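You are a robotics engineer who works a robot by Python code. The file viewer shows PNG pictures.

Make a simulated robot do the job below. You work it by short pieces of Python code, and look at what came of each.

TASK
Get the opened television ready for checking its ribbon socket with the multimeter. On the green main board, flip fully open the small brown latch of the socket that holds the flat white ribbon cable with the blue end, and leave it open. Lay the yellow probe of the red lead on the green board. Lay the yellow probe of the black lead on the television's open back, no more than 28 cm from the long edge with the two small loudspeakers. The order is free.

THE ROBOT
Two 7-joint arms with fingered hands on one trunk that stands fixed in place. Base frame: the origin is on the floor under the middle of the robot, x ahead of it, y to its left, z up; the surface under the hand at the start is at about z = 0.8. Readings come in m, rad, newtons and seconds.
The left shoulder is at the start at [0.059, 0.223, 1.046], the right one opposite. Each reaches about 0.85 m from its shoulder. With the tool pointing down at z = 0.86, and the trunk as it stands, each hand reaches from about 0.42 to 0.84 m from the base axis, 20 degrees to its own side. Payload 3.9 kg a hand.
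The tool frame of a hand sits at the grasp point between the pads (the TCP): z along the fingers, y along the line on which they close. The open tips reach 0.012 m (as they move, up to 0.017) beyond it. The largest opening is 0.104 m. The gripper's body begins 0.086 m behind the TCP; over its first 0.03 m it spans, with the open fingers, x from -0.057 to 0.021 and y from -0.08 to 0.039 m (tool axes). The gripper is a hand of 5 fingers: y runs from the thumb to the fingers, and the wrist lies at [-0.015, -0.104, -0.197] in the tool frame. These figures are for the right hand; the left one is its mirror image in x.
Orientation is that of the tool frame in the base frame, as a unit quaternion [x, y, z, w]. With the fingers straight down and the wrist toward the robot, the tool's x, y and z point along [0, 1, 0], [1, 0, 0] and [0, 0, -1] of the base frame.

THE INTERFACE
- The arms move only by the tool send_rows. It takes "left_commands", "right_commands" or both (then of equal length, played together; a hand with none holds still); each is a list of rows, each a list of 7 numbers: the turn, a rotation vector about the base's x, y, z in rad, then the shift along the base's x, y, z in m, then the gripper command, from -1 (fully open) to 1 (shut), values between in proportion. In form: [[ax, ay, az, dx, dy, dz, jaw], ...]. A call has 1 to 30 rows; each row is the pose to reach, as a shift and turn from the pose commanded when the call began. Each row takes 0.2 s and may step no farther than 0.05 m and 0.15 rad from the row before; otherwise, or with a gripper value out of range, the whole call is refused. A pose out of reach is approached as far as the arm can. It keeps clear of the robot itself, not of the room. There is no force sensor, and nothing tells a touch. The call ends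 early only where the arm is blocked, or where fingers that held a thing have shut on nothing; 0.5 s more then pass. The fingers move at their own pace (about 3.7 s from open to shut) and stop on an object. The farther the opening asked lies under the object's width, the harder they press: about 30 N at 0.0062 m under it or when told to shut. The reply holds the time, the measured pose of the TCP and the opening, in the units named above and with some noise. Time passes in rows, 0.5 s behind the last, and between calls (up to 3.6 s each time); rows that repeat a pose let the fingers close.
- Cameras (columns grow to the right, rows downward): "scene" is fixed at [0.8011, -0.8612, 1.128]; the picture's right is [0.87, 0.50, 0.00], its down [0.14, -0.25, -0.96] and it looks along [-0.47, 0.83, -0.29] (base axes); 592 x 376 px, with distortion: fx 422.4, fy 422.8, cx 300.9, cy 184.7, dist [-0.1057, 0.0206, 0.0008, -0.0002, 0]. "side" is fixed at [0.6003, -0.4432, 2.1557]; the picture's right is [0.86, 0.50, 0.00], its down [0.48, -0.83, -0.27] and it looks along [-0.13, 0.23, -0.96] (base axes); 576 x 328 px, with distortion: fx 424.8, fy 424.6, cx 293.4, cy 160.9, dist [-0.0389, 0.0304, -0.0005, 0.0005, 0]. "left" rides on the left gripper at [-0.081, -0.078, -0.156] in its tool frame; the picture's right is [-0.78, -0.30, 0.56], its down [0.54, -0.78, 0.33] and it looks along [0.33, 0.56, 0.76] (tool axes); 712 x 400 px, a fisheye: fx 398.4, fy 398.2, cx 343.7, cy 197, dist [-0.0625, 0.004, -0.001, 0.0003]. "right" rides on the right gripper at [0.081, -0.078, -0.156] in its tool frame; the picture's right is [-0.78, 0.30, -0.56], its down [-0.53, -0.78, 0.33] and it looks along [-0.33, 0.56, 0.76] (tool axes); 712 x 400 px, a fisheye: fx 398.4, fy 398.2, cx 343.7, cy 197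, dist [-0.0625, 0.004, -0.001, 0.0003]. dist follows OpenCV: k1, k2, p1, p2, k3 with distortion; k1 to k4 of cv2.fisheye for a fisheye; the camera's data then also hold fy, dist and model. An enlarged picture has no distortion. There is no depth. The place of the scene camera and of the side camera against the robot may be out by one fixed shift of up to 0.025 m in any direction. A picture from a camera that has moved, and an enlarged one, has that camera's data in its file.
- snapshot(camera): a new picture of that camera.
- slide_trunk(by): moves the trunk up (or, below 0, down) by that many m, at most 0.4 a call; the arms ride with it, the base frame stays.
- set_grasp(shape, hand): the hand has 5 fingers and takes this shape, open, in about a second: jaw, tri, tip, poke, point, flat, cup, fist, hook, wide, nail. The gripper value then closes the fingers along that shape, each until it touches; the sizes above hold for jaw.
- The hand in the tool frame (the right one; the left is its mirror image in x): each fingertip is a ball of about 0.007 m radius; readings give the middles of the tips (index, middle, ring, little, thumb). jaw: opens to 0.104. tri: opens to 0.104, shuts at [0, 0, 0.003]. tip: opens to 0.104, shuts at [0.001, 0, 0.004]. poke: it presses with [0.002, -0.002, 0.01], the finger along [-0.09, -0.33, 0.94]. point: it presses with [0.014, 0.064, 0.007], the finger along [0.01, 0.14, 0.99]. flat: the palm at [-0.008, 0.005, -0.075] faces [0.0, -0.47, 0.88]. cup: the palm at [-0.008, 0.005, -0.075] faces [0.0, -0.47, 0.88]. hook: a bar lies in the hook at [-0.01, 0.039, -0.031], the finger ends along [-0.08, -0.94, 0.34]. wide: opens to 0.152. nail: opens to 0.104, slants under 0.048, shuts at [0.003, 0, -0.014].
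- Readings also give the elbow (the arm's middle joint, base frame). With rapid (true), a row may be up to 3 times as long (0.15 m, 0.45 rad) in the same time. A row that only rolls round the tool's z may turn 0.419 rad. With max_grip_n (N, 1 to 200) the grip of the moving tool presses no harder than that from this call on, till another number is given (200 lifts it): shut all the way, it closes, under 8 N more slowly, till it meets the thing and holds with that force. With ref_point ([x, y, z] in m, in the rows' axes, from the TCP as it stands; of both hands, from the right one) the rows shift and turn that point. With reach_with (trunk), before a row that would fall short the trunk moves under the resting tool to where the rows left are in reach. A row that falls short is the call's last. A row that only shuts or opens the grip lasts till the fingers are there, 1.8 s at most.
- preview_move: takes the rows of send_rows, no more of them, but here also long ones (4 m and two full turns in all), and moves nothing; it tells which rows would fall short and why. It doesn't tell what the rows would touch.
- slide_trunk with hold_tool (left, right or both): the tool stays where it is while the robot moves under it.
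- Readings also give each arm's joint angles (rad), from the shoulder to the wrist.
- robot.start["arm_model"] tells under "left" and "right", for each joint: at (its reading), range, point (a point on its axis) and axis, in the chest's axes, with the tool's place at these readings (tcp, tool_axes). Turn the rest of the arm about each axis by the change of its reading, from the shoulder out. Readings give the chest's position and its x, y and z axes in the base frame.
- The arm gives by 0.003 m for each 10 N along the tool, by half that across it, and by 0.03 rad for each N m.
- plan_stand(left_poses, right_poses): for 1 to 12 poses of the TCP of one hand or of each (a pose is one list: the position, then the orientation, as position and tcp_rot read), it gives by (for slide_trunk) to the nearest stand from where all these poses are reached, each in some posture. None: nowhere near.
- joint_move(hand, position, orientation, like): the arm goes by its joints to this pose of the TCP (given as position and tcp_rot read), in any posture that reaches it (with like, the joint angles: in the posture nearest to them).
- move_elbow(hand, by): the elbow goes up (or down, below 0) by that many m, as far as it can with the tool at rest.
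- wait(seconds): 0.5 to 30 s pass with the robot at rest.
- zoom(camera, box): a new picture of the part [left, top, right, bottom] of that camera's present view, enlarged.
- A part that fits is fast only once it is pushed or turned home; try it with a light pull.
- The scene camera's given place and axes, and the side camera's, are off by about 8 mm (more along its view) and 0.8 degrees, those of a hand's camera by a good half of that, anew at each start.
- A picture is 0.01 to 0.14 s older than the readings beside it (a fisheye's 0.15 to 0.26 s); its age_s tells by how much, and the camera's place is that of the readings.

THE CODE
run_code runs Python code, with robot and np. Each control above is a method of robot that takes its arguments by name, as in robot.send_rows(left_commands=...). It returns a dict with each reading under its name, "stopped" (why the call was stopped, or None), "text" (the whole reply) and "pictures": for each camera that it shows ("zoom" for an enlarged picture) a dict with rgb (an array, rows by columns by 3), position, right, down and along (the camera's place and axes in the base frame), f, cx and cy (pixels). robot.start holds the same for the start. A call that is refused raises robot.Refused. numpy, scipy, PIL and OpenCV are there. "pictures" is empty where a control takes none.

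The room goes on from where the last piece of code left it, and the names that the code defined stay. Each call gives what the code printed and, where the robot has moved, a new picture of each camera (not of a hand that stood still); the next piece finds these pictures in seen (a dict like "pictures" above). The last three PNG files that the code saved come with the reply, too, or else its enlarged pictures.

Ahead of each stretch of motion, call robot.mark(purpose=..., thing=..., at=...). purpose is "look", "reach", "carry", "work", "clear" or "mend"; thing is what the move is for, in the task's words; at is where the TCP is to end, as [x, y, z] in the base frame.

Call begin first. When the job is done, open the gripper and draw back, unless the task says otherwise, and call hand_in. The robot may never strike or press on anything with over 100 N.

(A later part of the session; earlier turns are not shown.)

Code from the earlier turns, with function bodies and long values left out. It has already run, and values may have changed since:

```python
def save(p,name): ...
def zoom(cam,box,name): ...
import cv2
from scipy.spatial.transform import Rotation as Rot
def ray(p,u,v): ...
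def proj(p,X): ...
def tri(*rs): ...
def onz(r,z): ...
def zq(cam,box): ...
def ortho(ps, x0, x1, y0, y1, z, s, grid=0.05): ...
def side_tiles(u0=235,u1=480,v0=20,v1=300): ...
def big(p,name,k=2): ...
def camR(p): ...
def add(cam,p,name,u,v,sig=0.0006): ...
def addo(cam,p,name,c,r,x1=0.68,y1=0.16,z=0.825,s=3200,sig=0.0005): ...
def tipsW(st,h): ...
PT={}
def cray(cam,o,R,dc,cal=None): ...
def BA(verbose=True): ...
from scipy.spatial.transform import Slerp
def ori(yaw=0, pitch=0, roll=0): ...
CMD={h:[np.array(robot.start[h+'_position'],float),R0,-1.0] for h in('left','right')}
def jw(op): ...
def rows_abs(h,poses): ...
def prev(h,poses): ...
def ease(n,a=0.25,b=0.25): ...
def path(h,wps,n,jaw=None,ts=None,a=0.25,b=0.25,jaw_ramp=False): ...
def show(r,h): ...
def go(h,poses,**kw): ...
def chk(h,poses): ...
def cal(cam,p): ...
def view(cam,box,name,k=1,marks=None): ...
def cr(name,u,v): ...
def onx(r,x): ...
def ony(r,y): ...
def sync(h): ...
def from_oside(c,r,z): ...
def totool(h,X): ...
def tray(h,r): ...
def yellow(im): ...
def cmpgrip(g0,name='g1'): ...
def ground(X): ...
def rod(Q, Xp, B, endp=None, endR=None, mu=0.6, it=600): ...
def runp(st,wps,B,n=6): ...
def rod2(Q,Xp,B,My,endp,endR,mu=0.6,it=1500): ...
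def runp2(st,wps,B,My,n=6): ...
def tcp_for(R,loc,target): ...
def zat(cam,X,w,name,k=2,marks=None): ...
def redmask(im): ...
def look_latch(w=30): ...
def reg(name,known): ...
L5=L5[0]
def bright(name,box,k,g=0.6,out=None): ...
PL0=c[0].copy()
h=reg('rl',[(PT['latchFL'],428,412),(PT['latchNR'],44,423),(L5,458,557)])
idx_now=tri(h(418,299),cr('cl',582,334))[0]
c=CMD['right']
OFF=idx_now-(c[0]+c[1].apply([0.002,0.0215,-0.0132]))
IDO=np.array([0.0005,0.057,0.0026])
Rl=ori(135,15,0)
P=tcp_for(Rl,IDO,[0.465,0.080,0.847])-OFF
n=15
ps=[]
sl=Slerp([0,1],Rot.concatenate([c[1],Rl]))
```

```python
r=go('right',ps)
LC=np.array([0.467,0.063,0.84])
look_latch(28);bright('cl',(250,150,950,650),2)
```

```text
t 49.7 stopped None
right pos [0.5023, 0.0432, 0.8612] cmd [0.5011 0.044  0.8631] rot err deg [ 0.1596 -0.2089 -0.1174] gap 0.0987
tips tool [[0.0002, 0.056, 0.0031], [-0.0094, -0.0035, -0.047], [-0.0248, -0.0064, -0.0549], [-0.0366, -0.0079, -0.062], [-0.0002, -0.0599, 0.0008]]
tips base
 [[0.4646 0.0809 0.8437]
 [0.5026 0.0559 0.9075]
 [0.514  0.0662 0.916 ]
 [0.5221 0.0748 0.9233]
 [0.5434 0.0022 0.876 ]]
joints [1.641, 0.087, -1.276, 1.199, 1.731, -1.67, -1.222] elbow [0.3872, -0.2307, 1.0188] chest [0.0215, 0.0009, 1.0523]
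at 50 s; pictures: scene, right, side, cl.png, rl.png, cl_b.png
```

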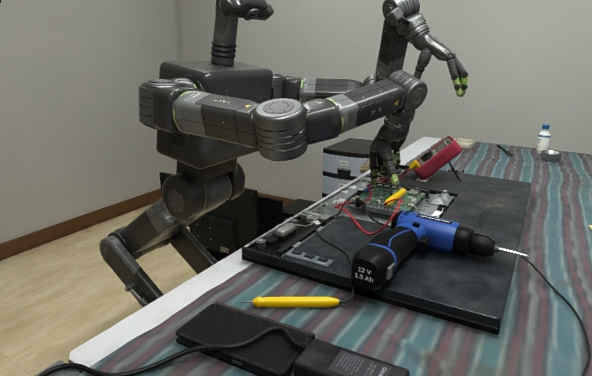

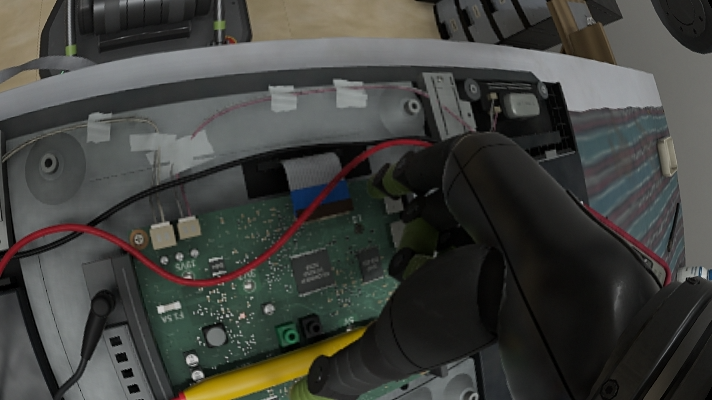

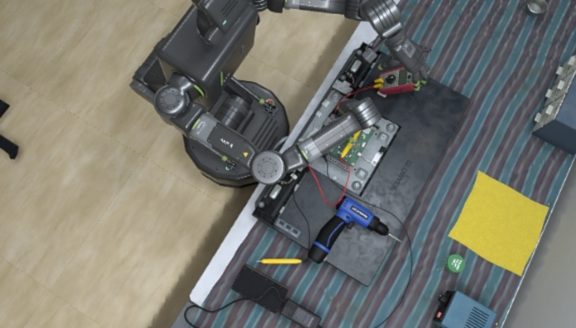

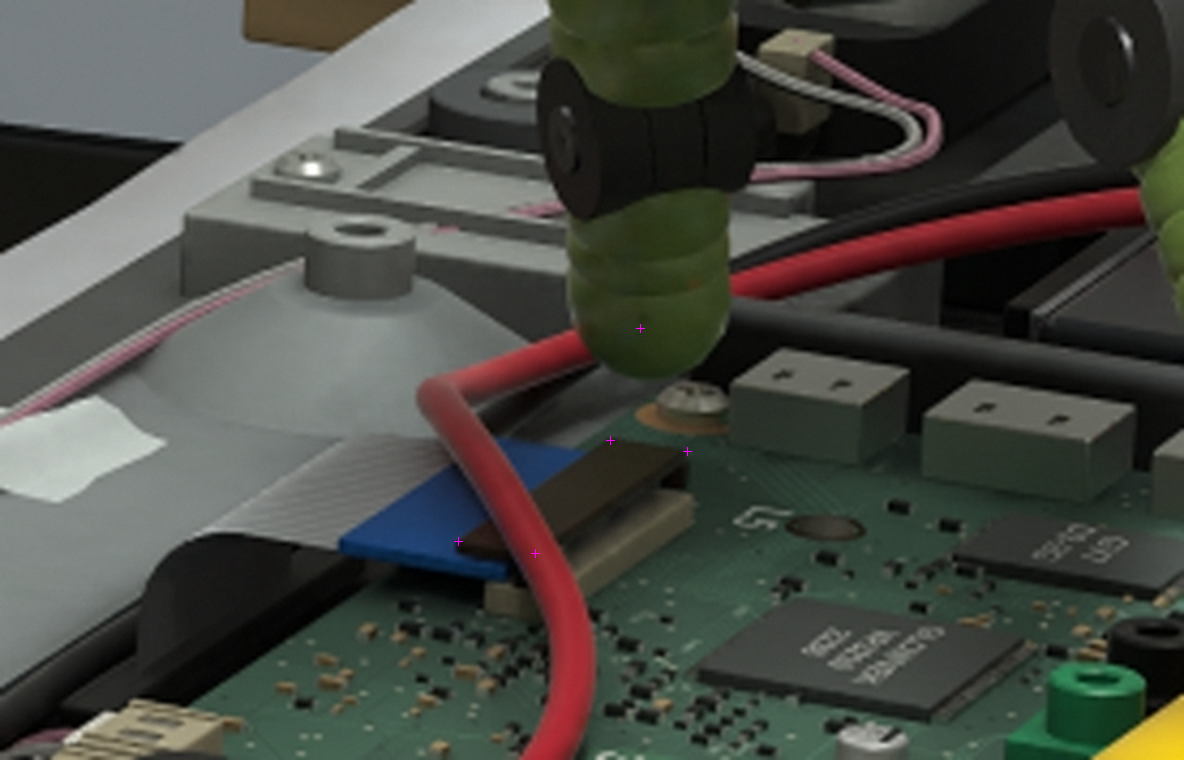

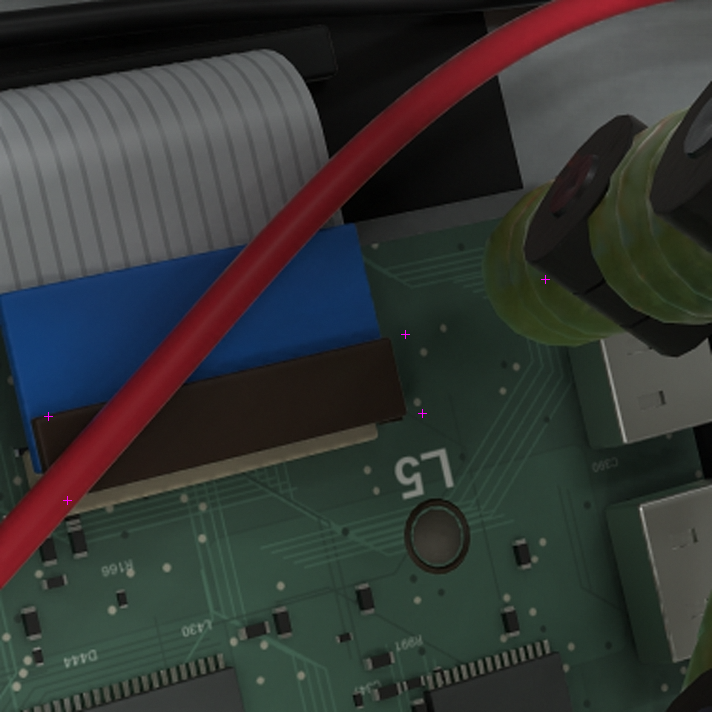

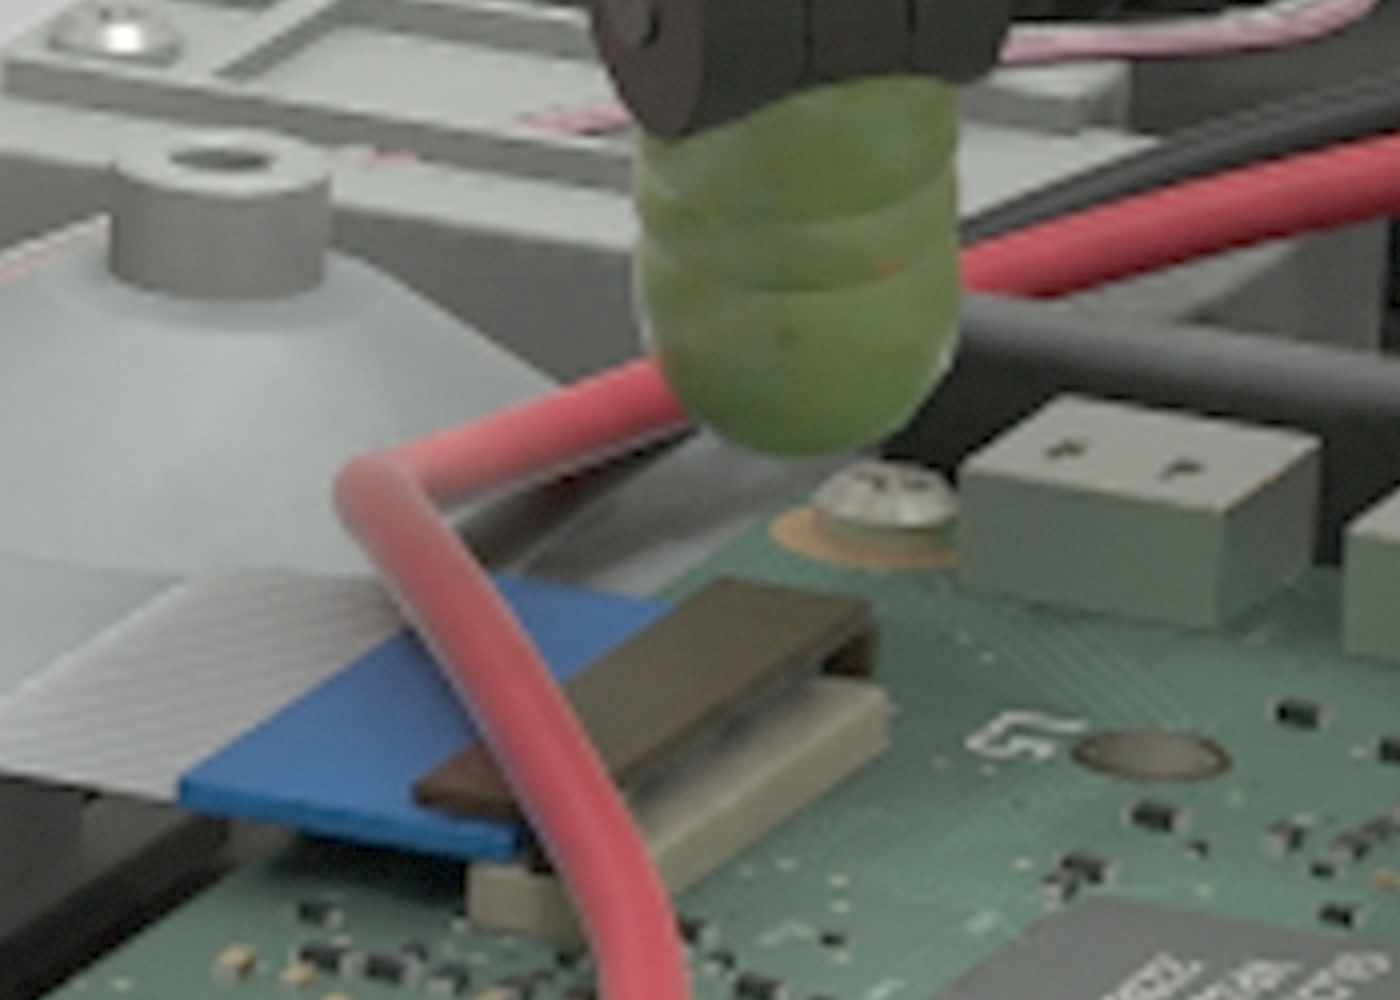

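```python
h=reg('rl',[(PT['latchNL'],389,338),(PT['latchFL'],406,414),(PT['latchNR'],33,419),(L5,437,536)])
X=tri(h(559,268),cr('cl',649,300));print('index',X);idx_now=X[0]
c=CMD['right'];PB=c[0]-idx_now   # cmd = PB + ball centre
tg=np.array([0.4658,0.0772,0.8379])
r=go('right',path('right',[(PB+tg+[0,0.001,0.002],c[1]),(PB+tg,c[1])],4,b=0.5))
look_latch(28);bright('cl',(250,150,950,650),2)
```

```text
shift [0.0001 0.0011 0.001 ]
index (array([0.4642, 0.0832, 0.8455]), [0.00018735151703778446, 0.00018735151703775125])
t 50.9 stopped None
right pos [0.5045, 0.0382, 0.8554] cmd [0.5027 0.038  0.8555] rot err deg [ 0.2347 -0.0546 -0.1688] gap 0.0984
tips tool [[0.0002, 0.056, 0.0031], [-0.0094, -0.0035, -0.047], [-0.0248, -0.0064, -0.0549], [-0.0366, -0.0079, -0.062], [-0.0002, -0.0599, 0.0008]]
tips base
 [[ 0.4668  0.0759  0.838 ]
 [ 0.5049  0.0509  0.9018]
 [ 0.5164  0.0612  0.9102]
 [ 0.5245  0.0697  0.9175]
 [ 0.5456 -0.0029  0.87  ]]
joints [1.641, 0.106, -1.299, 1.21, 1.744, -1.653, -1.236] elbow [0.3875, -0.2388, 1.016] chest [0.0214, 0.0008, 1.0523]
at 51 s; pictures: scene, right, side, cl.png, rl.png, cl_b.png
```

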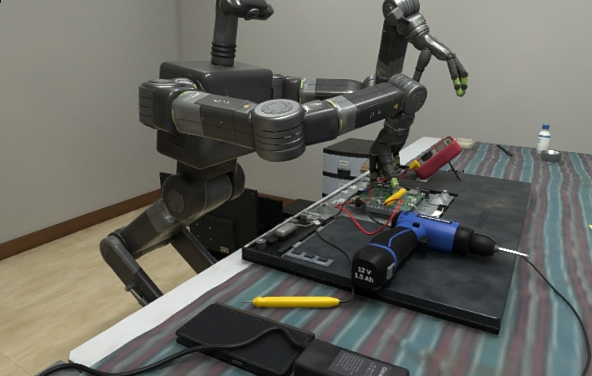

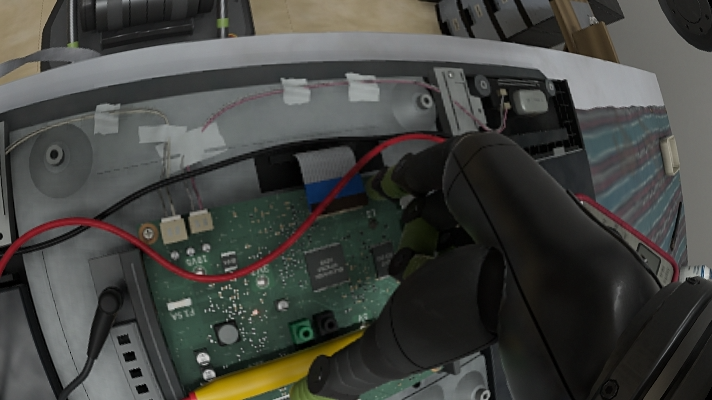

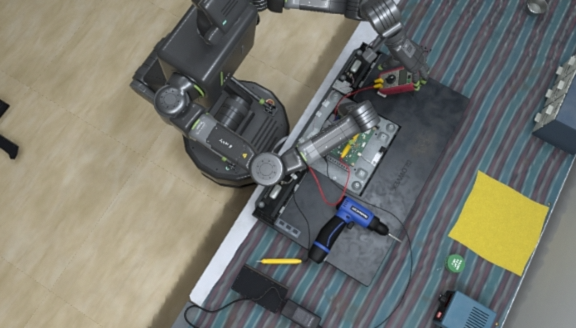

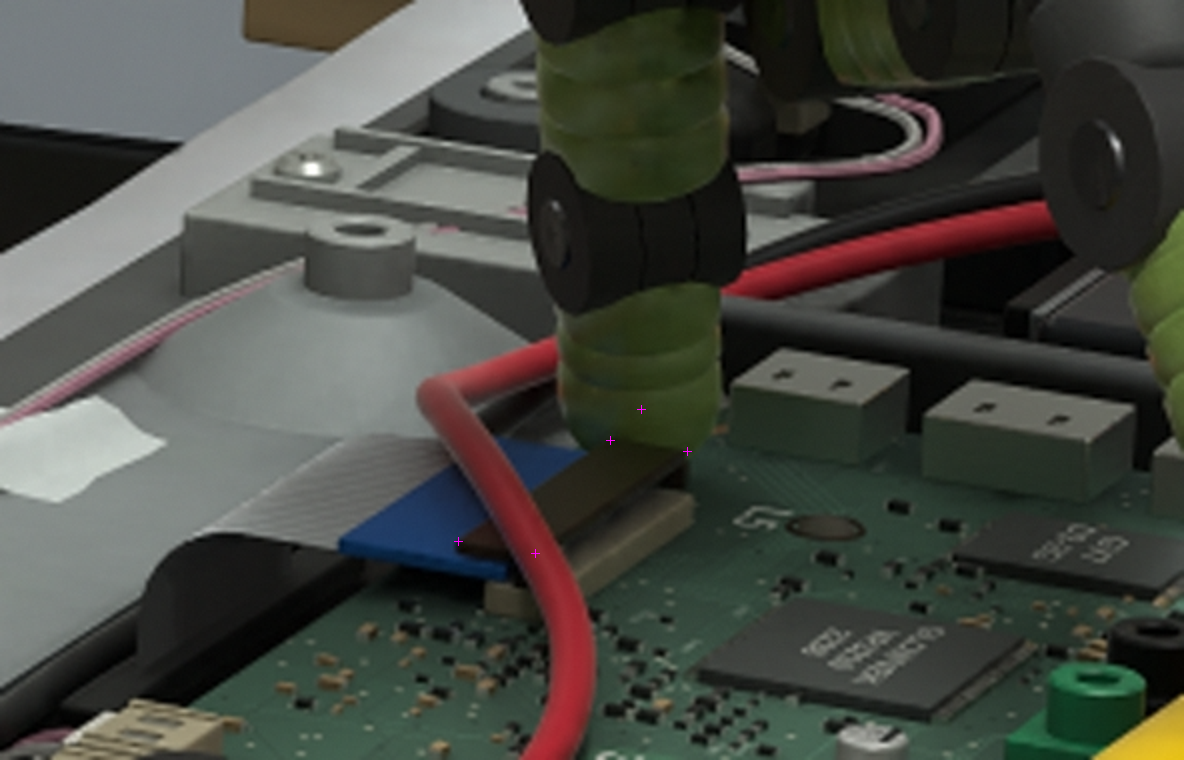

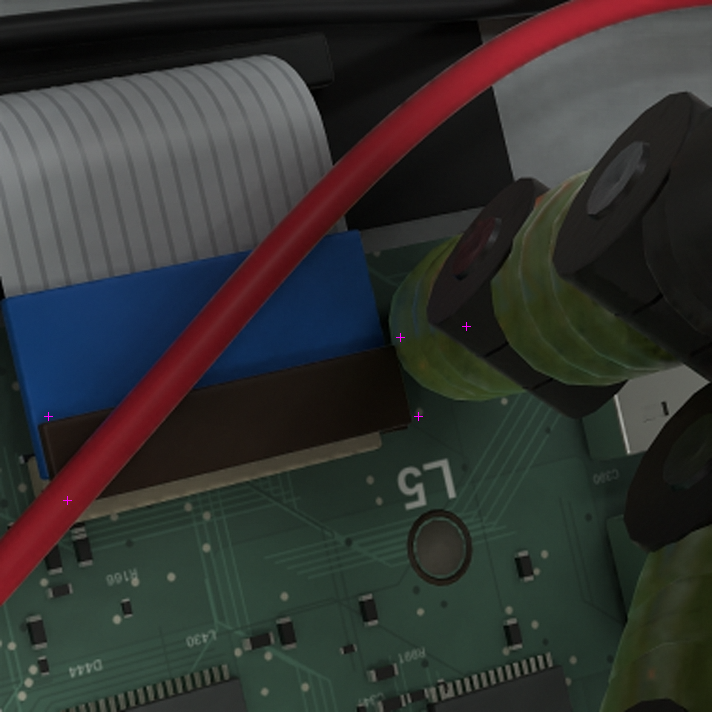

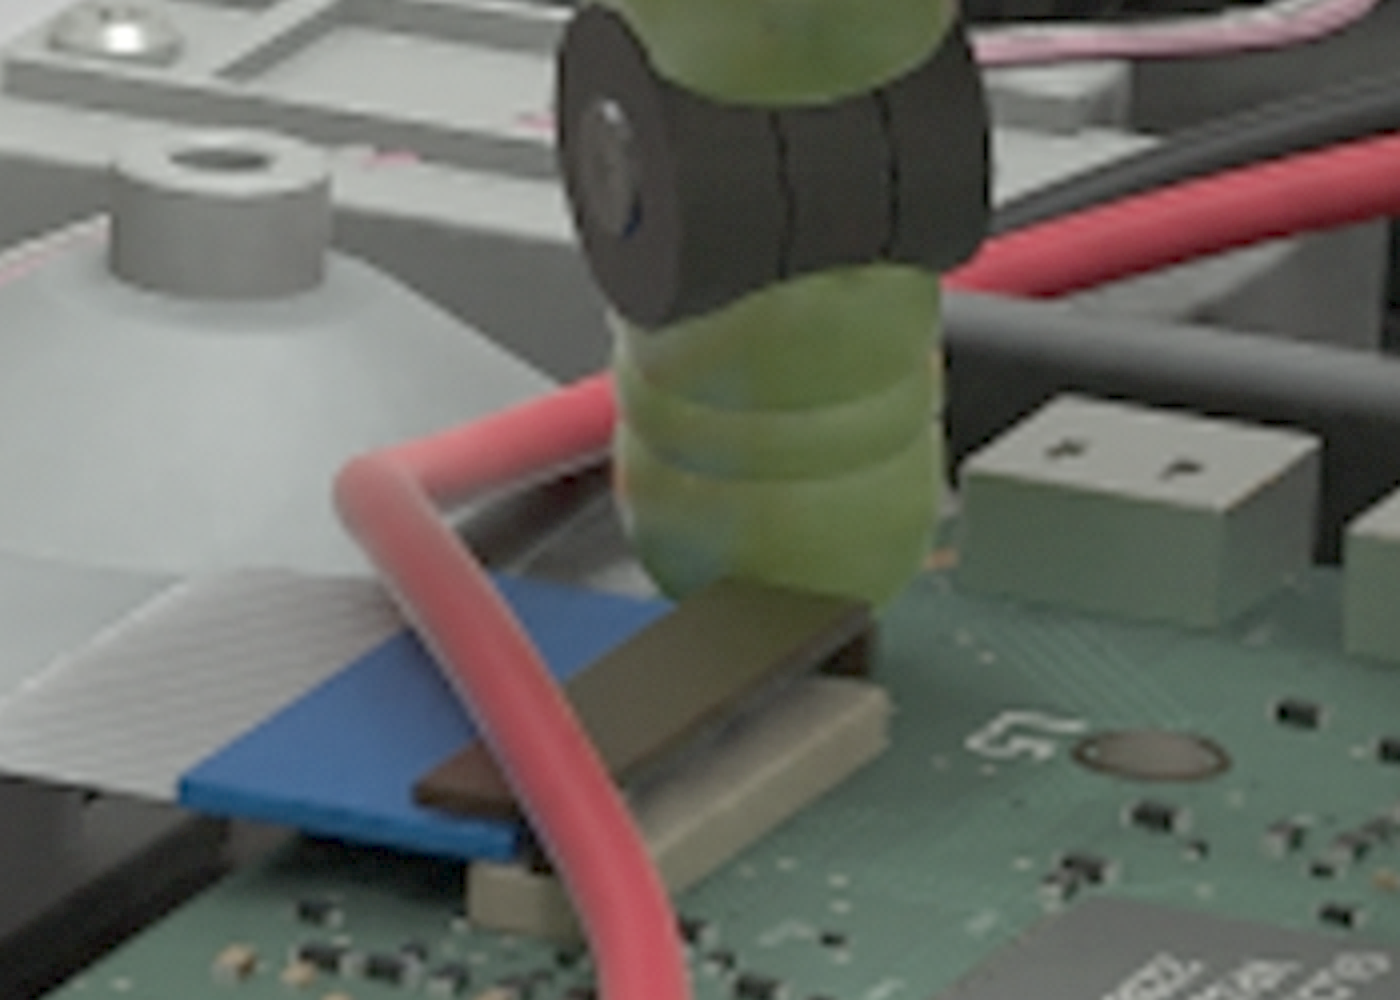

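```python
h=reg('rl',[(PT['latchNL'],393,345),(PT['latchFL'],411,424),(PT['latchNR'],41,425),(L5,440,547)])
X=tri(h(466,323),cr('cl',641,398));print('index',X);idx_now=X[0]
c=CMD['right'];PB=c[0]-idx_now
tg=np.array([0.4662,0.0742,0.8376])
r=go('right',path('right',[(PB+tg,c[1])],2))
look_latch(28);bright('cl',(250,150,950,650),2)
```

```text
shift [-0.0006  0.0008  0.0003]
index (array([0.4662, 0.0767, 0.8386]), [0.0002772989621792728, 0.0002772989621793071])
t 52.0 stopped None
right pos [0.505, 0.0369, 0.8544] cmd [0.5027 0.0355 0.8545] rot err deg [ 0.2406 -0.0685 -0.2739] gap 0.0988
tips tool [[-0.0004, 0.0586, 0.0036], [-0.0094, -0.0035, -0.047], [-0.0248, -0.0064, -0.0549], [-0.0366, -0.0079, -0.062], [-0.0002, -0.0599, 0.0008]]
tips base
 [[ 0.4661  0.0768  0.8359]
 [ 0.5054  0.0496  0.9008]
 [ 0.5169  0.0598  0.9092]
 [ 0.525   0.0684  0.9165]
 [ 0.546  -0.0043  0.869 ]]
joints [1.637, 0.113, -1.297, 1.216, 1.742, -1.651, -1.234] elbow [0.3863, -0.24, 1.0184] chest [0.0215, 0.001, 1.0523]
at 52 s; pictures: scene, side, cl.png, rl.png, cl_b.png
```

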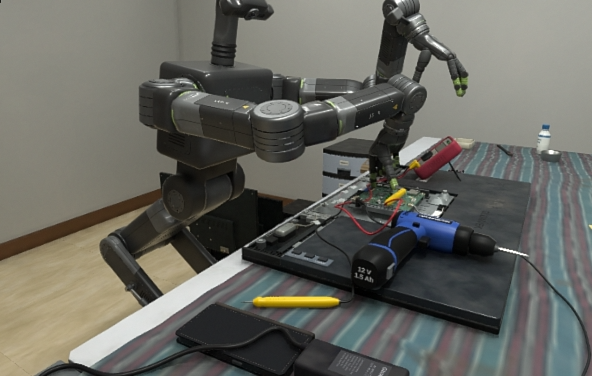

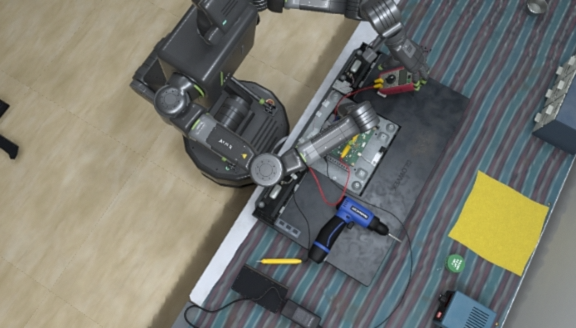

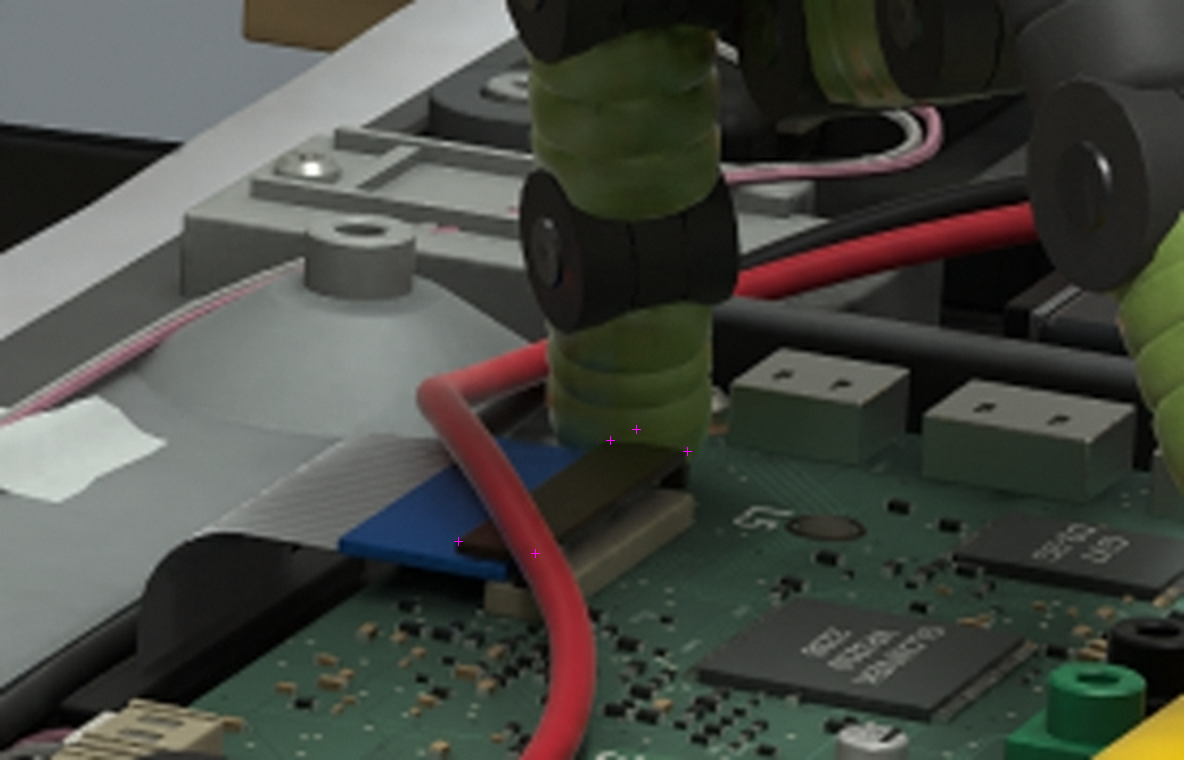

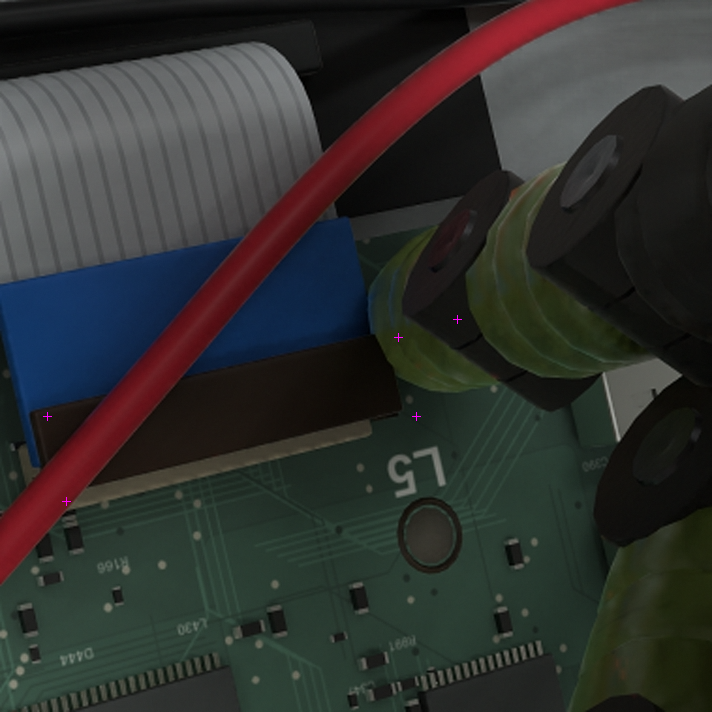

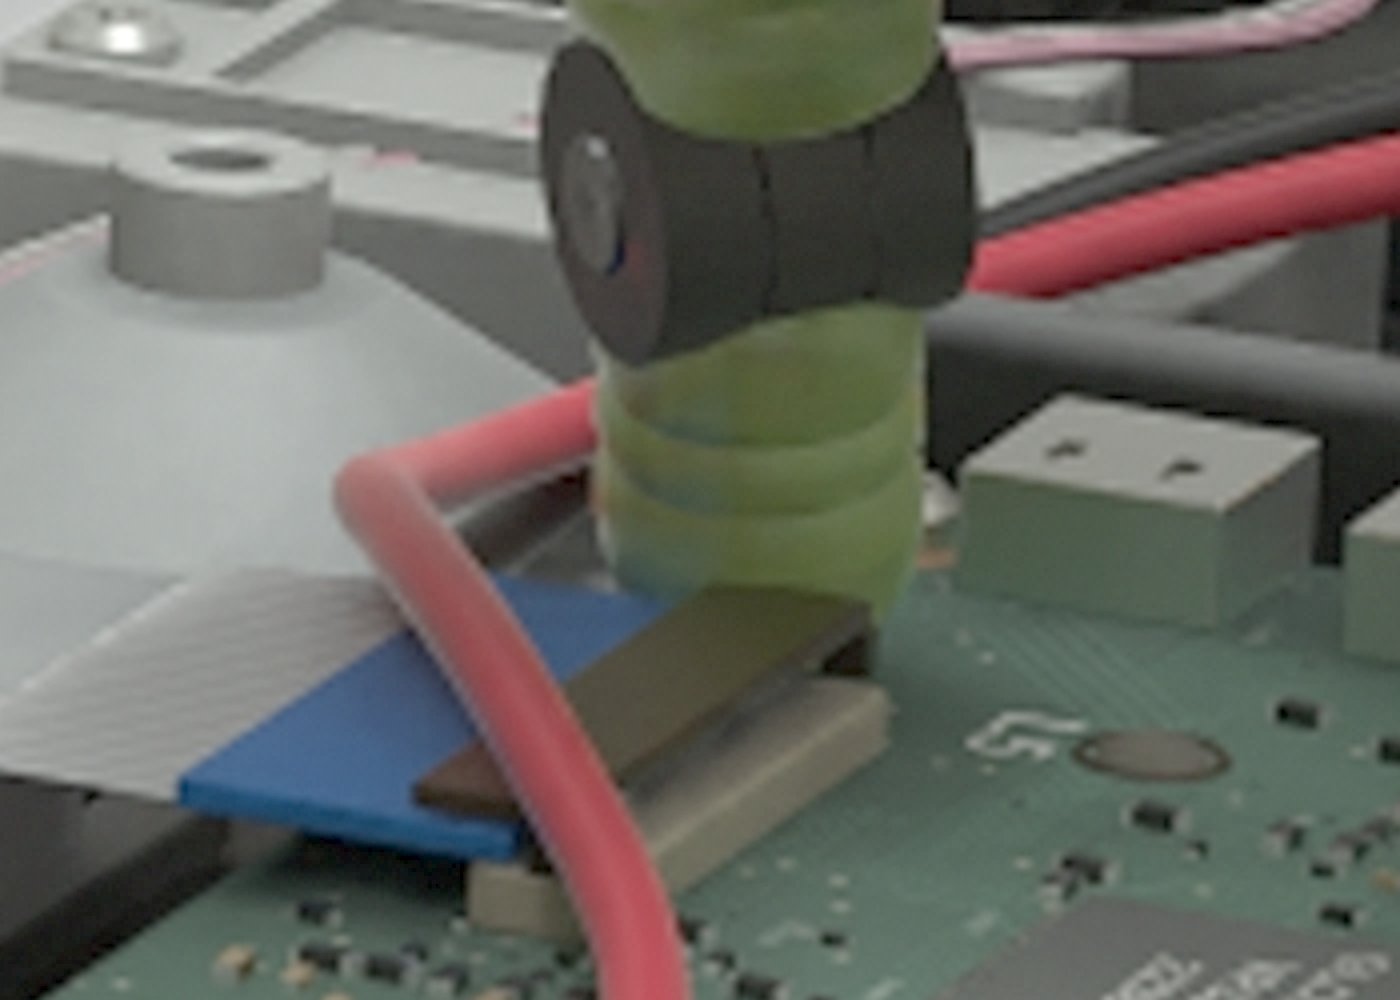

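```python
h=reg('rl',[(PT['latchFL'],401,412),(PT['latchNR'],31,412),(L5,430,535)])
print('index',tri(h(446,315),cr('cl',630,416)))
c=CMD['right']
r=go('right',[(PB+t,c[1],c[2]) for t in ([0.4663,0.0736,0.8382],[0.4666,0.0734,0.8393],[0.467,0.0734,0.8404])])
look_latch(28);bright('cl',(250,150,950,650),2)
```

```text
shift [0.0005 0.0011 0.0004]
index (array([0.4659, 0.0763, 0.8372]), [0.00019018328749905553, 0.00019018328749915905])
t 52.8 stopped None
right pos [0.5054, 0.0348, 0.8571] cmd [0.5035 0.0347 0.8573] rot err deg [ 0.2406 -0.0685 -0.2739] gap 0.1005
tips tool [[0.0006, 0.0592, 0.0016], [-0.0094, -0.0035, -0.047], [-0.0248, -0.0064, -0.0549], [-0.0366, -0.0079, -0.062], [-0.0002, -0.0599, 0.0008]]
tips base
 [[ 0.465   0.0748  0.8404]
 [ 0.5058  0.0475  0.9035]
 [ 0.5173  0.0577  0.9119]
 [ 0.5254  0.0663  0.9192]
 [ 0.5464 -0.0064  0.8717]]
joints [1.641, 0.115, -1.293, 1.215, 1.744, -1.656, -1.236] elbow [0.3831, -0.2404, 1.0175] chest [0.0215, 0.001, 1.0523]
at 53 s; pictures: scene, side, cl.png, rl.png, cl_b.png
```

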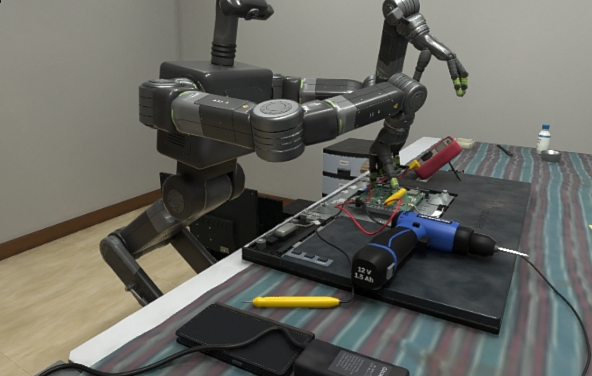

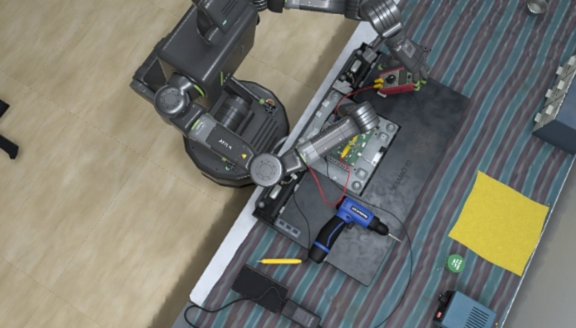

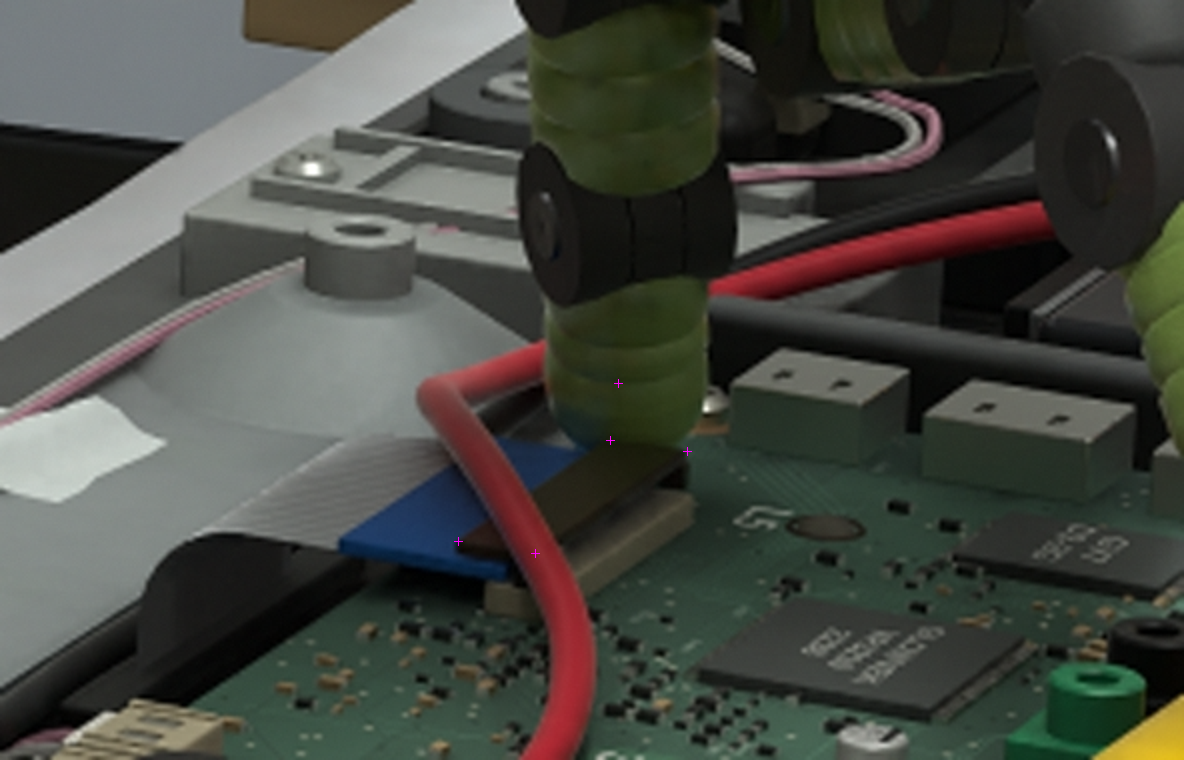

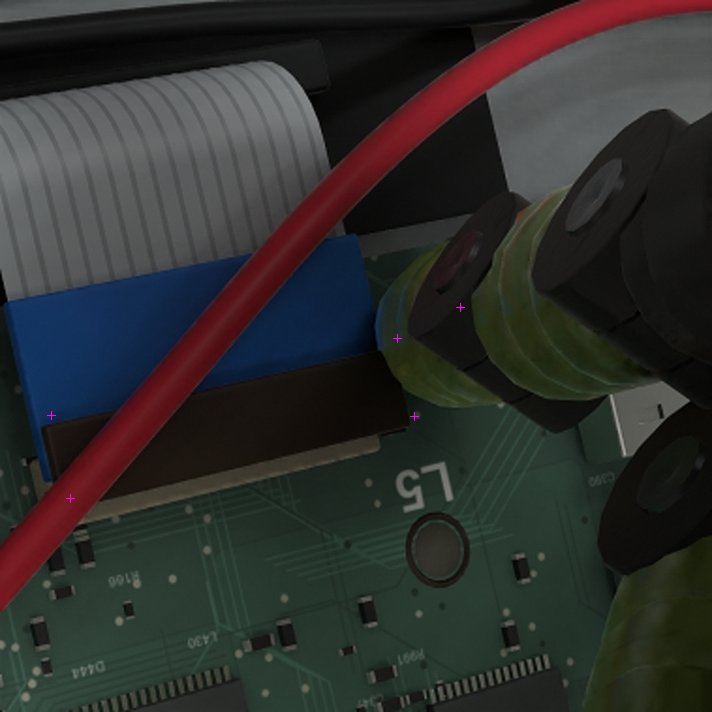

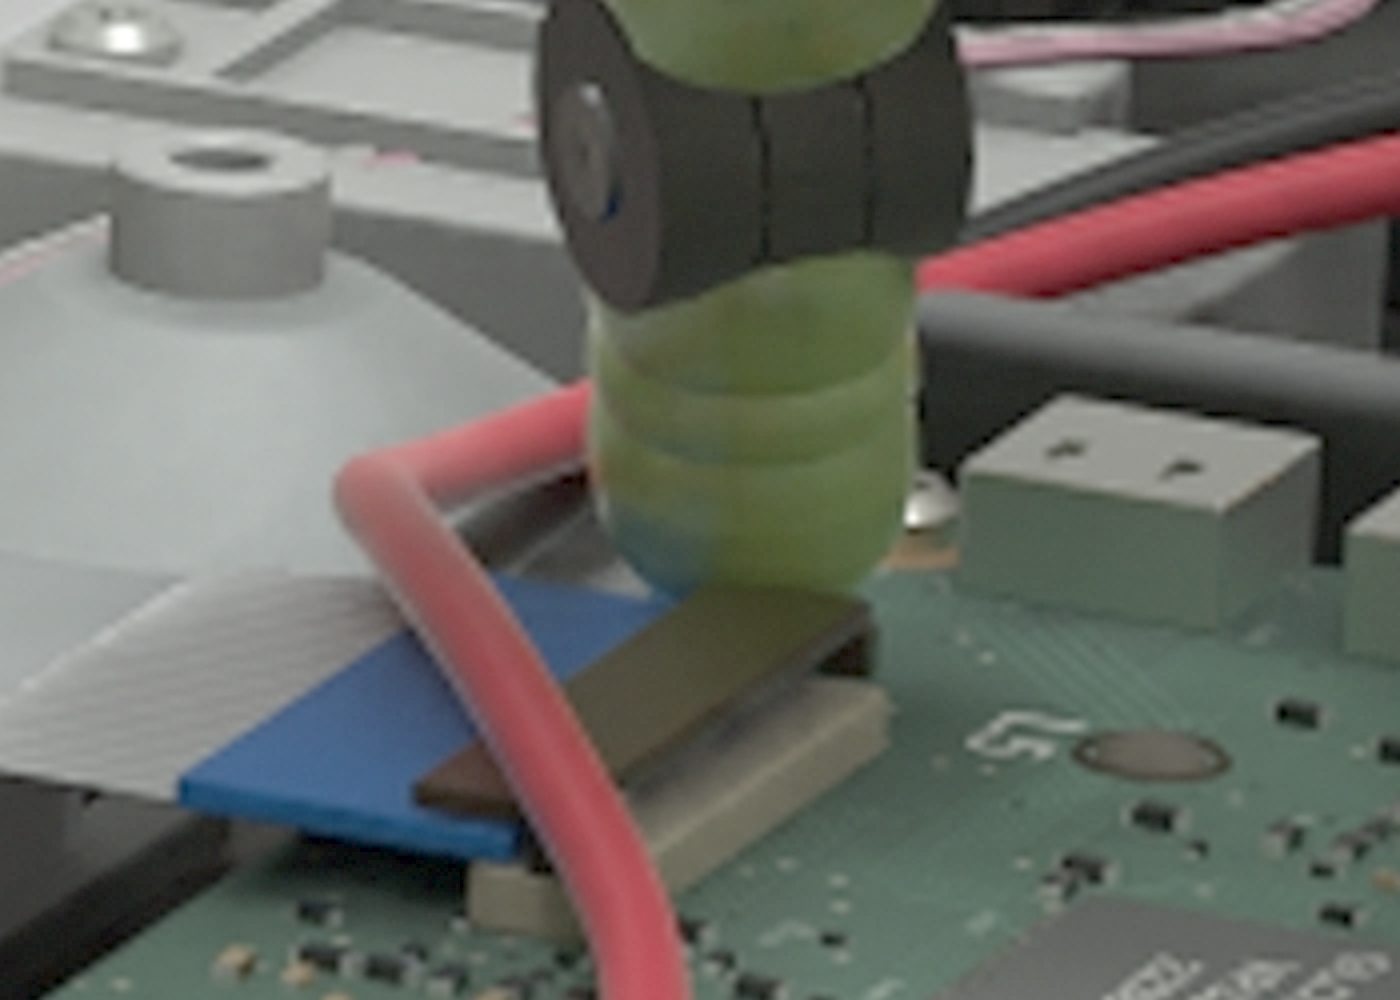

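```python
def fixv():
    return zq('scene',[352,160,412,200]),zq('right',[290,135,410,255])
def track(a,b,box):
    ga=cv2.cvtColor(np.asarray(a['rgb'],np.uint8),cv2.COLOR_RGB2GRAY);gb=cv2.cvtColor(np.asarray(b['rgb'],np.uint8),cv2.COLOR_RGB2GRAY)
    x0,y0,x1,y1=box;m=cv2.matchTemplate(gb,ga[y0:y1,x0:x1],cv2.TM_CCOEFF_NORMED);_,mx,_,(u,v)=cv2.minMaxLoc(m)
    def sp(l,c,r): return 0.5*(l-r)/(l-2*c+r)
    try: du=sp(*m[v,u-1:u+2]);dv=sp(*m[v-1:v+2,u])
    except Exception: du=dv=0
    return np.array([u+du-x0,v+dv-y0])
c=CMD['right']
r=go('right',[(PB+t,c[1],c[2]) for t in ([0.4674,0.0742,0.8385],[0.4678,0.0738,0.8376],[0.4682,0.0722,0.8376],[0.4685,0.0710,0.8376])])
FV=fixv()
look_latch(28);bright('cl',(250,150,950,650),2)
```

```text
t 54.0 stopped None
right pos [0.5057, 0.0333, 0.854] cmd [0.505  0.0323 0.8545] rot err deg [ 0.1298 -0.0981 -0.1745] gap 0.094
tips tool [[-0.0004, 0.0613, 0.0014], [-0.0094, -0.0035, -0.047], [-0.0248, -0.0064, -0.0549], [-0.0366, -0.0079, -0.062], [-0.0002, -0.0599, 0.0008]]
tips base
 [[ 0.4645  0.0754  0.8368]
 [ 0.5061  0.0461  0.9003]
 [ 0.5175  0.0564  0.9088]
 [ 0.5256  0.0649  0.916 ]
 [ 0.5468 -0.0078  0.8687]]
joints [1.634, 0.119, -1.295, 1.213, 1.74, -1.655, -1.243] elbow [0.3867, -0.2436, 1.0144] chest [0.0214, 0.0012, 1.0523]
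at 54 s; pictures: scene, right, side, cl.png, rl.png, cl_b.png
```

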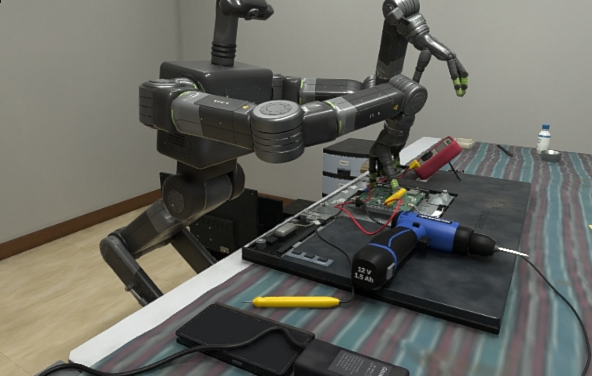

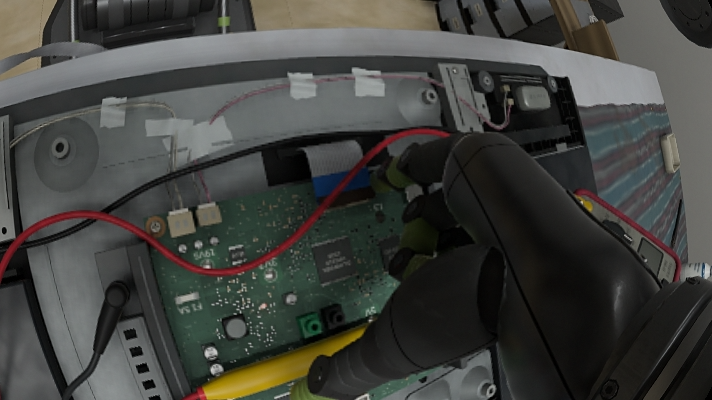

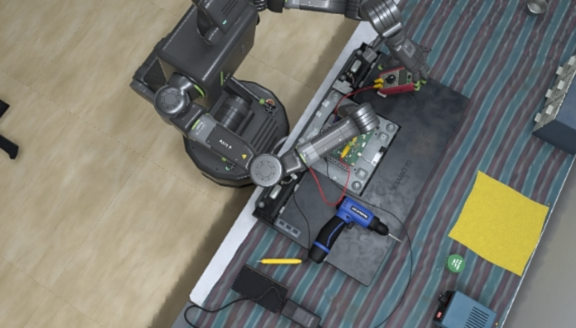

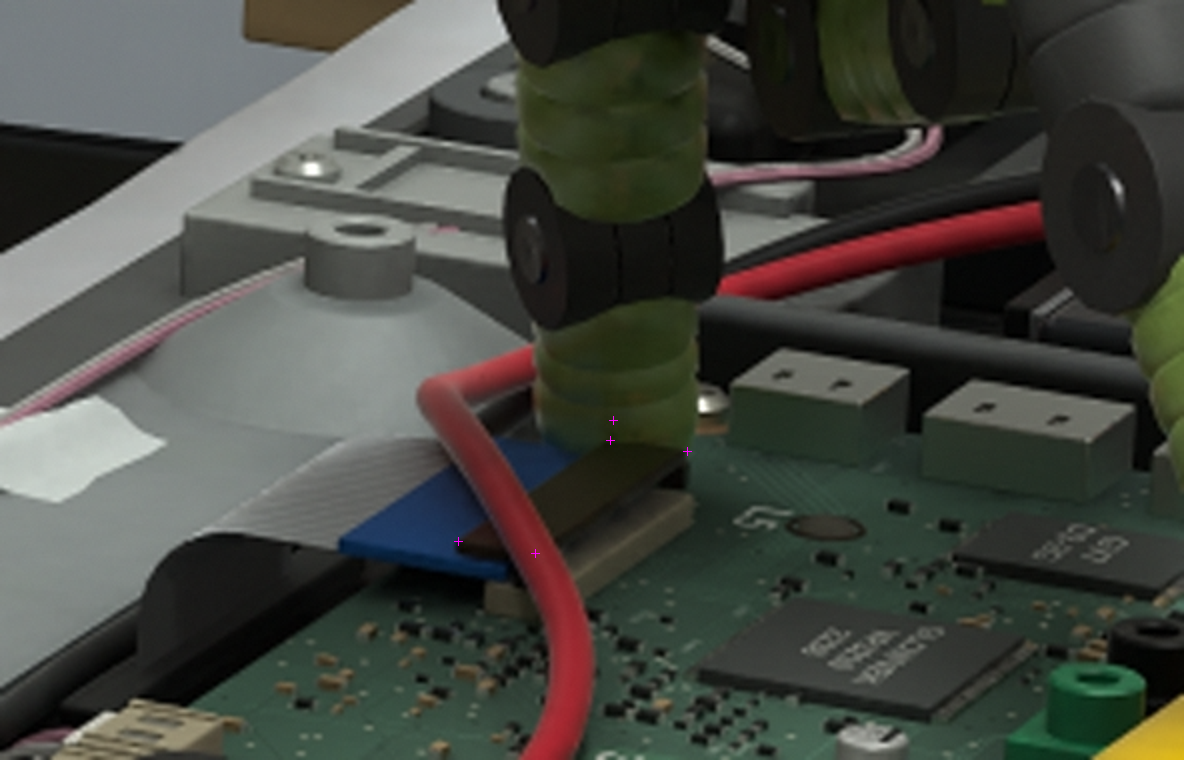

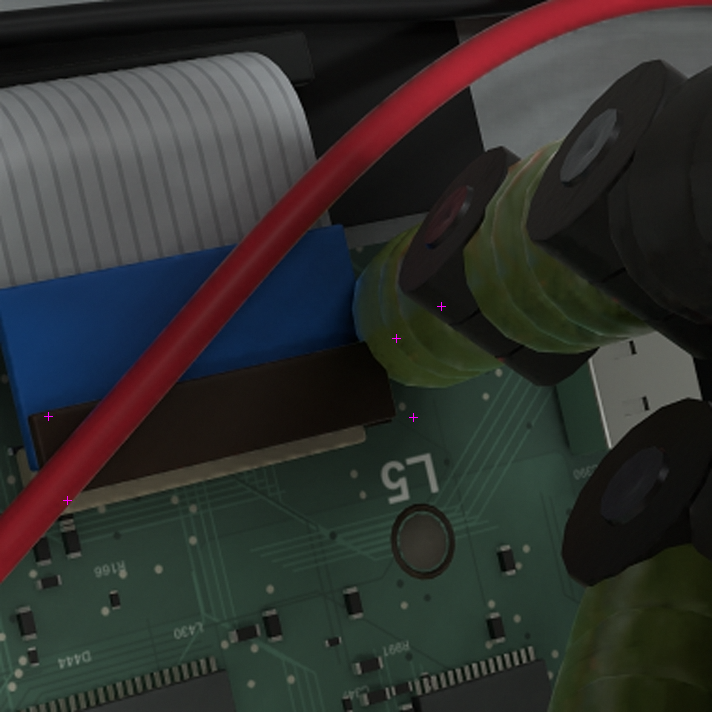

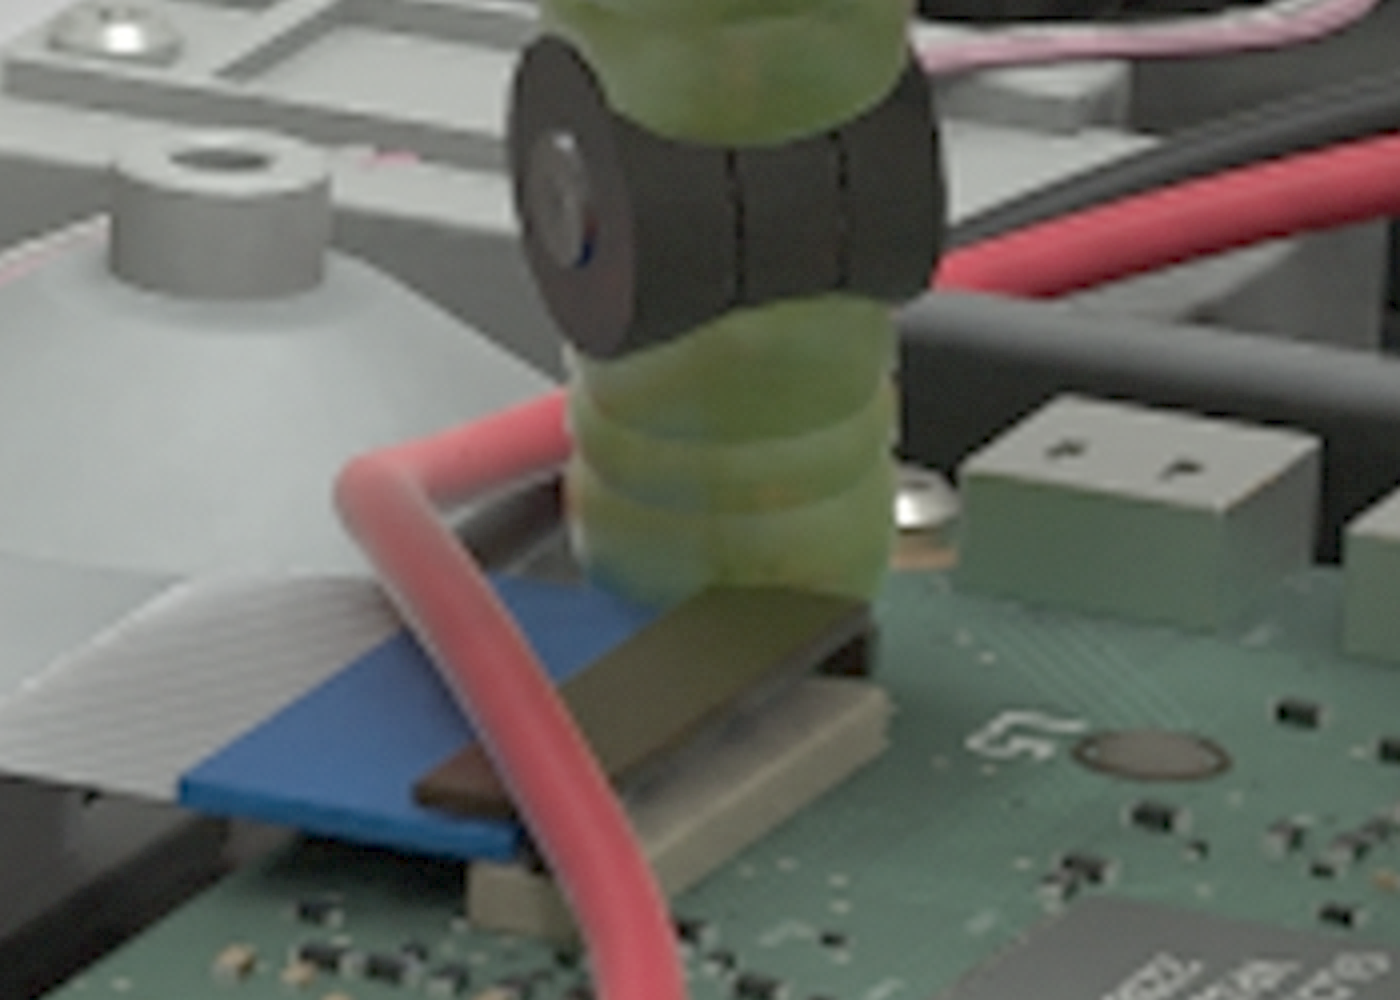

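```python
h=reg('rl',[(PT['latchFL'],395,418),(PT['latchNR'],30,415),(L5,423,541)])
print('index',tri(h(432,309),cr('cl',616,414)))
c=CMD['right']
r=go('right',[(PB+t,c[1],c[2]) for t in ([0.4690,0.0708,0.8386],[0.4695,0.0706,0.8396],[0.470,0.0706,0.8404])])
look_latch(28);bright('cl',(250,150,950,650),2)
```

```text
shift [0.0003 0.0012 0.001 ]
index (array([0.4648, 0.0758, 0.8373]), [0.00012769503074641961, 0.0001276950307464411])
t 55.1 stopped None
right pos [0.5064, 0.0331, 0.8559] cmd [0.5065 0.0319 0.8573] rot err deg [ 0.4941 -0.0865 -0.2486] gap 0.0933
tips tool [[0.0001, 0.0576, 0.0023], [-0.0094, -0.0035, -0.047], [-0.0248, -0.0064, -0.0549], [-0.0366, -0.0079, -0.062], [-0.0002, -0.0599, 0.0008]]
tips base
 [[ 0.4676  0.0723  0.839 ]
 [ 0.5068  0.0456  0.9023]
 [ 0.5183  0.0558  0.9108]
 [ 0.5264  0.0643  0.9181]
 [ 0.5474 -0.0081  0.8703]]
joints [1.639, 0.119, -1.29, 1.208, 1.745, -1.658, -1.244] elbow [0.382, -0.2415, 1.0159] chest [0.0212, 0.0013, 1.0524]
at 56 s; pictures: scene, right, side, cl.png, rl.png, cl_b.png
```

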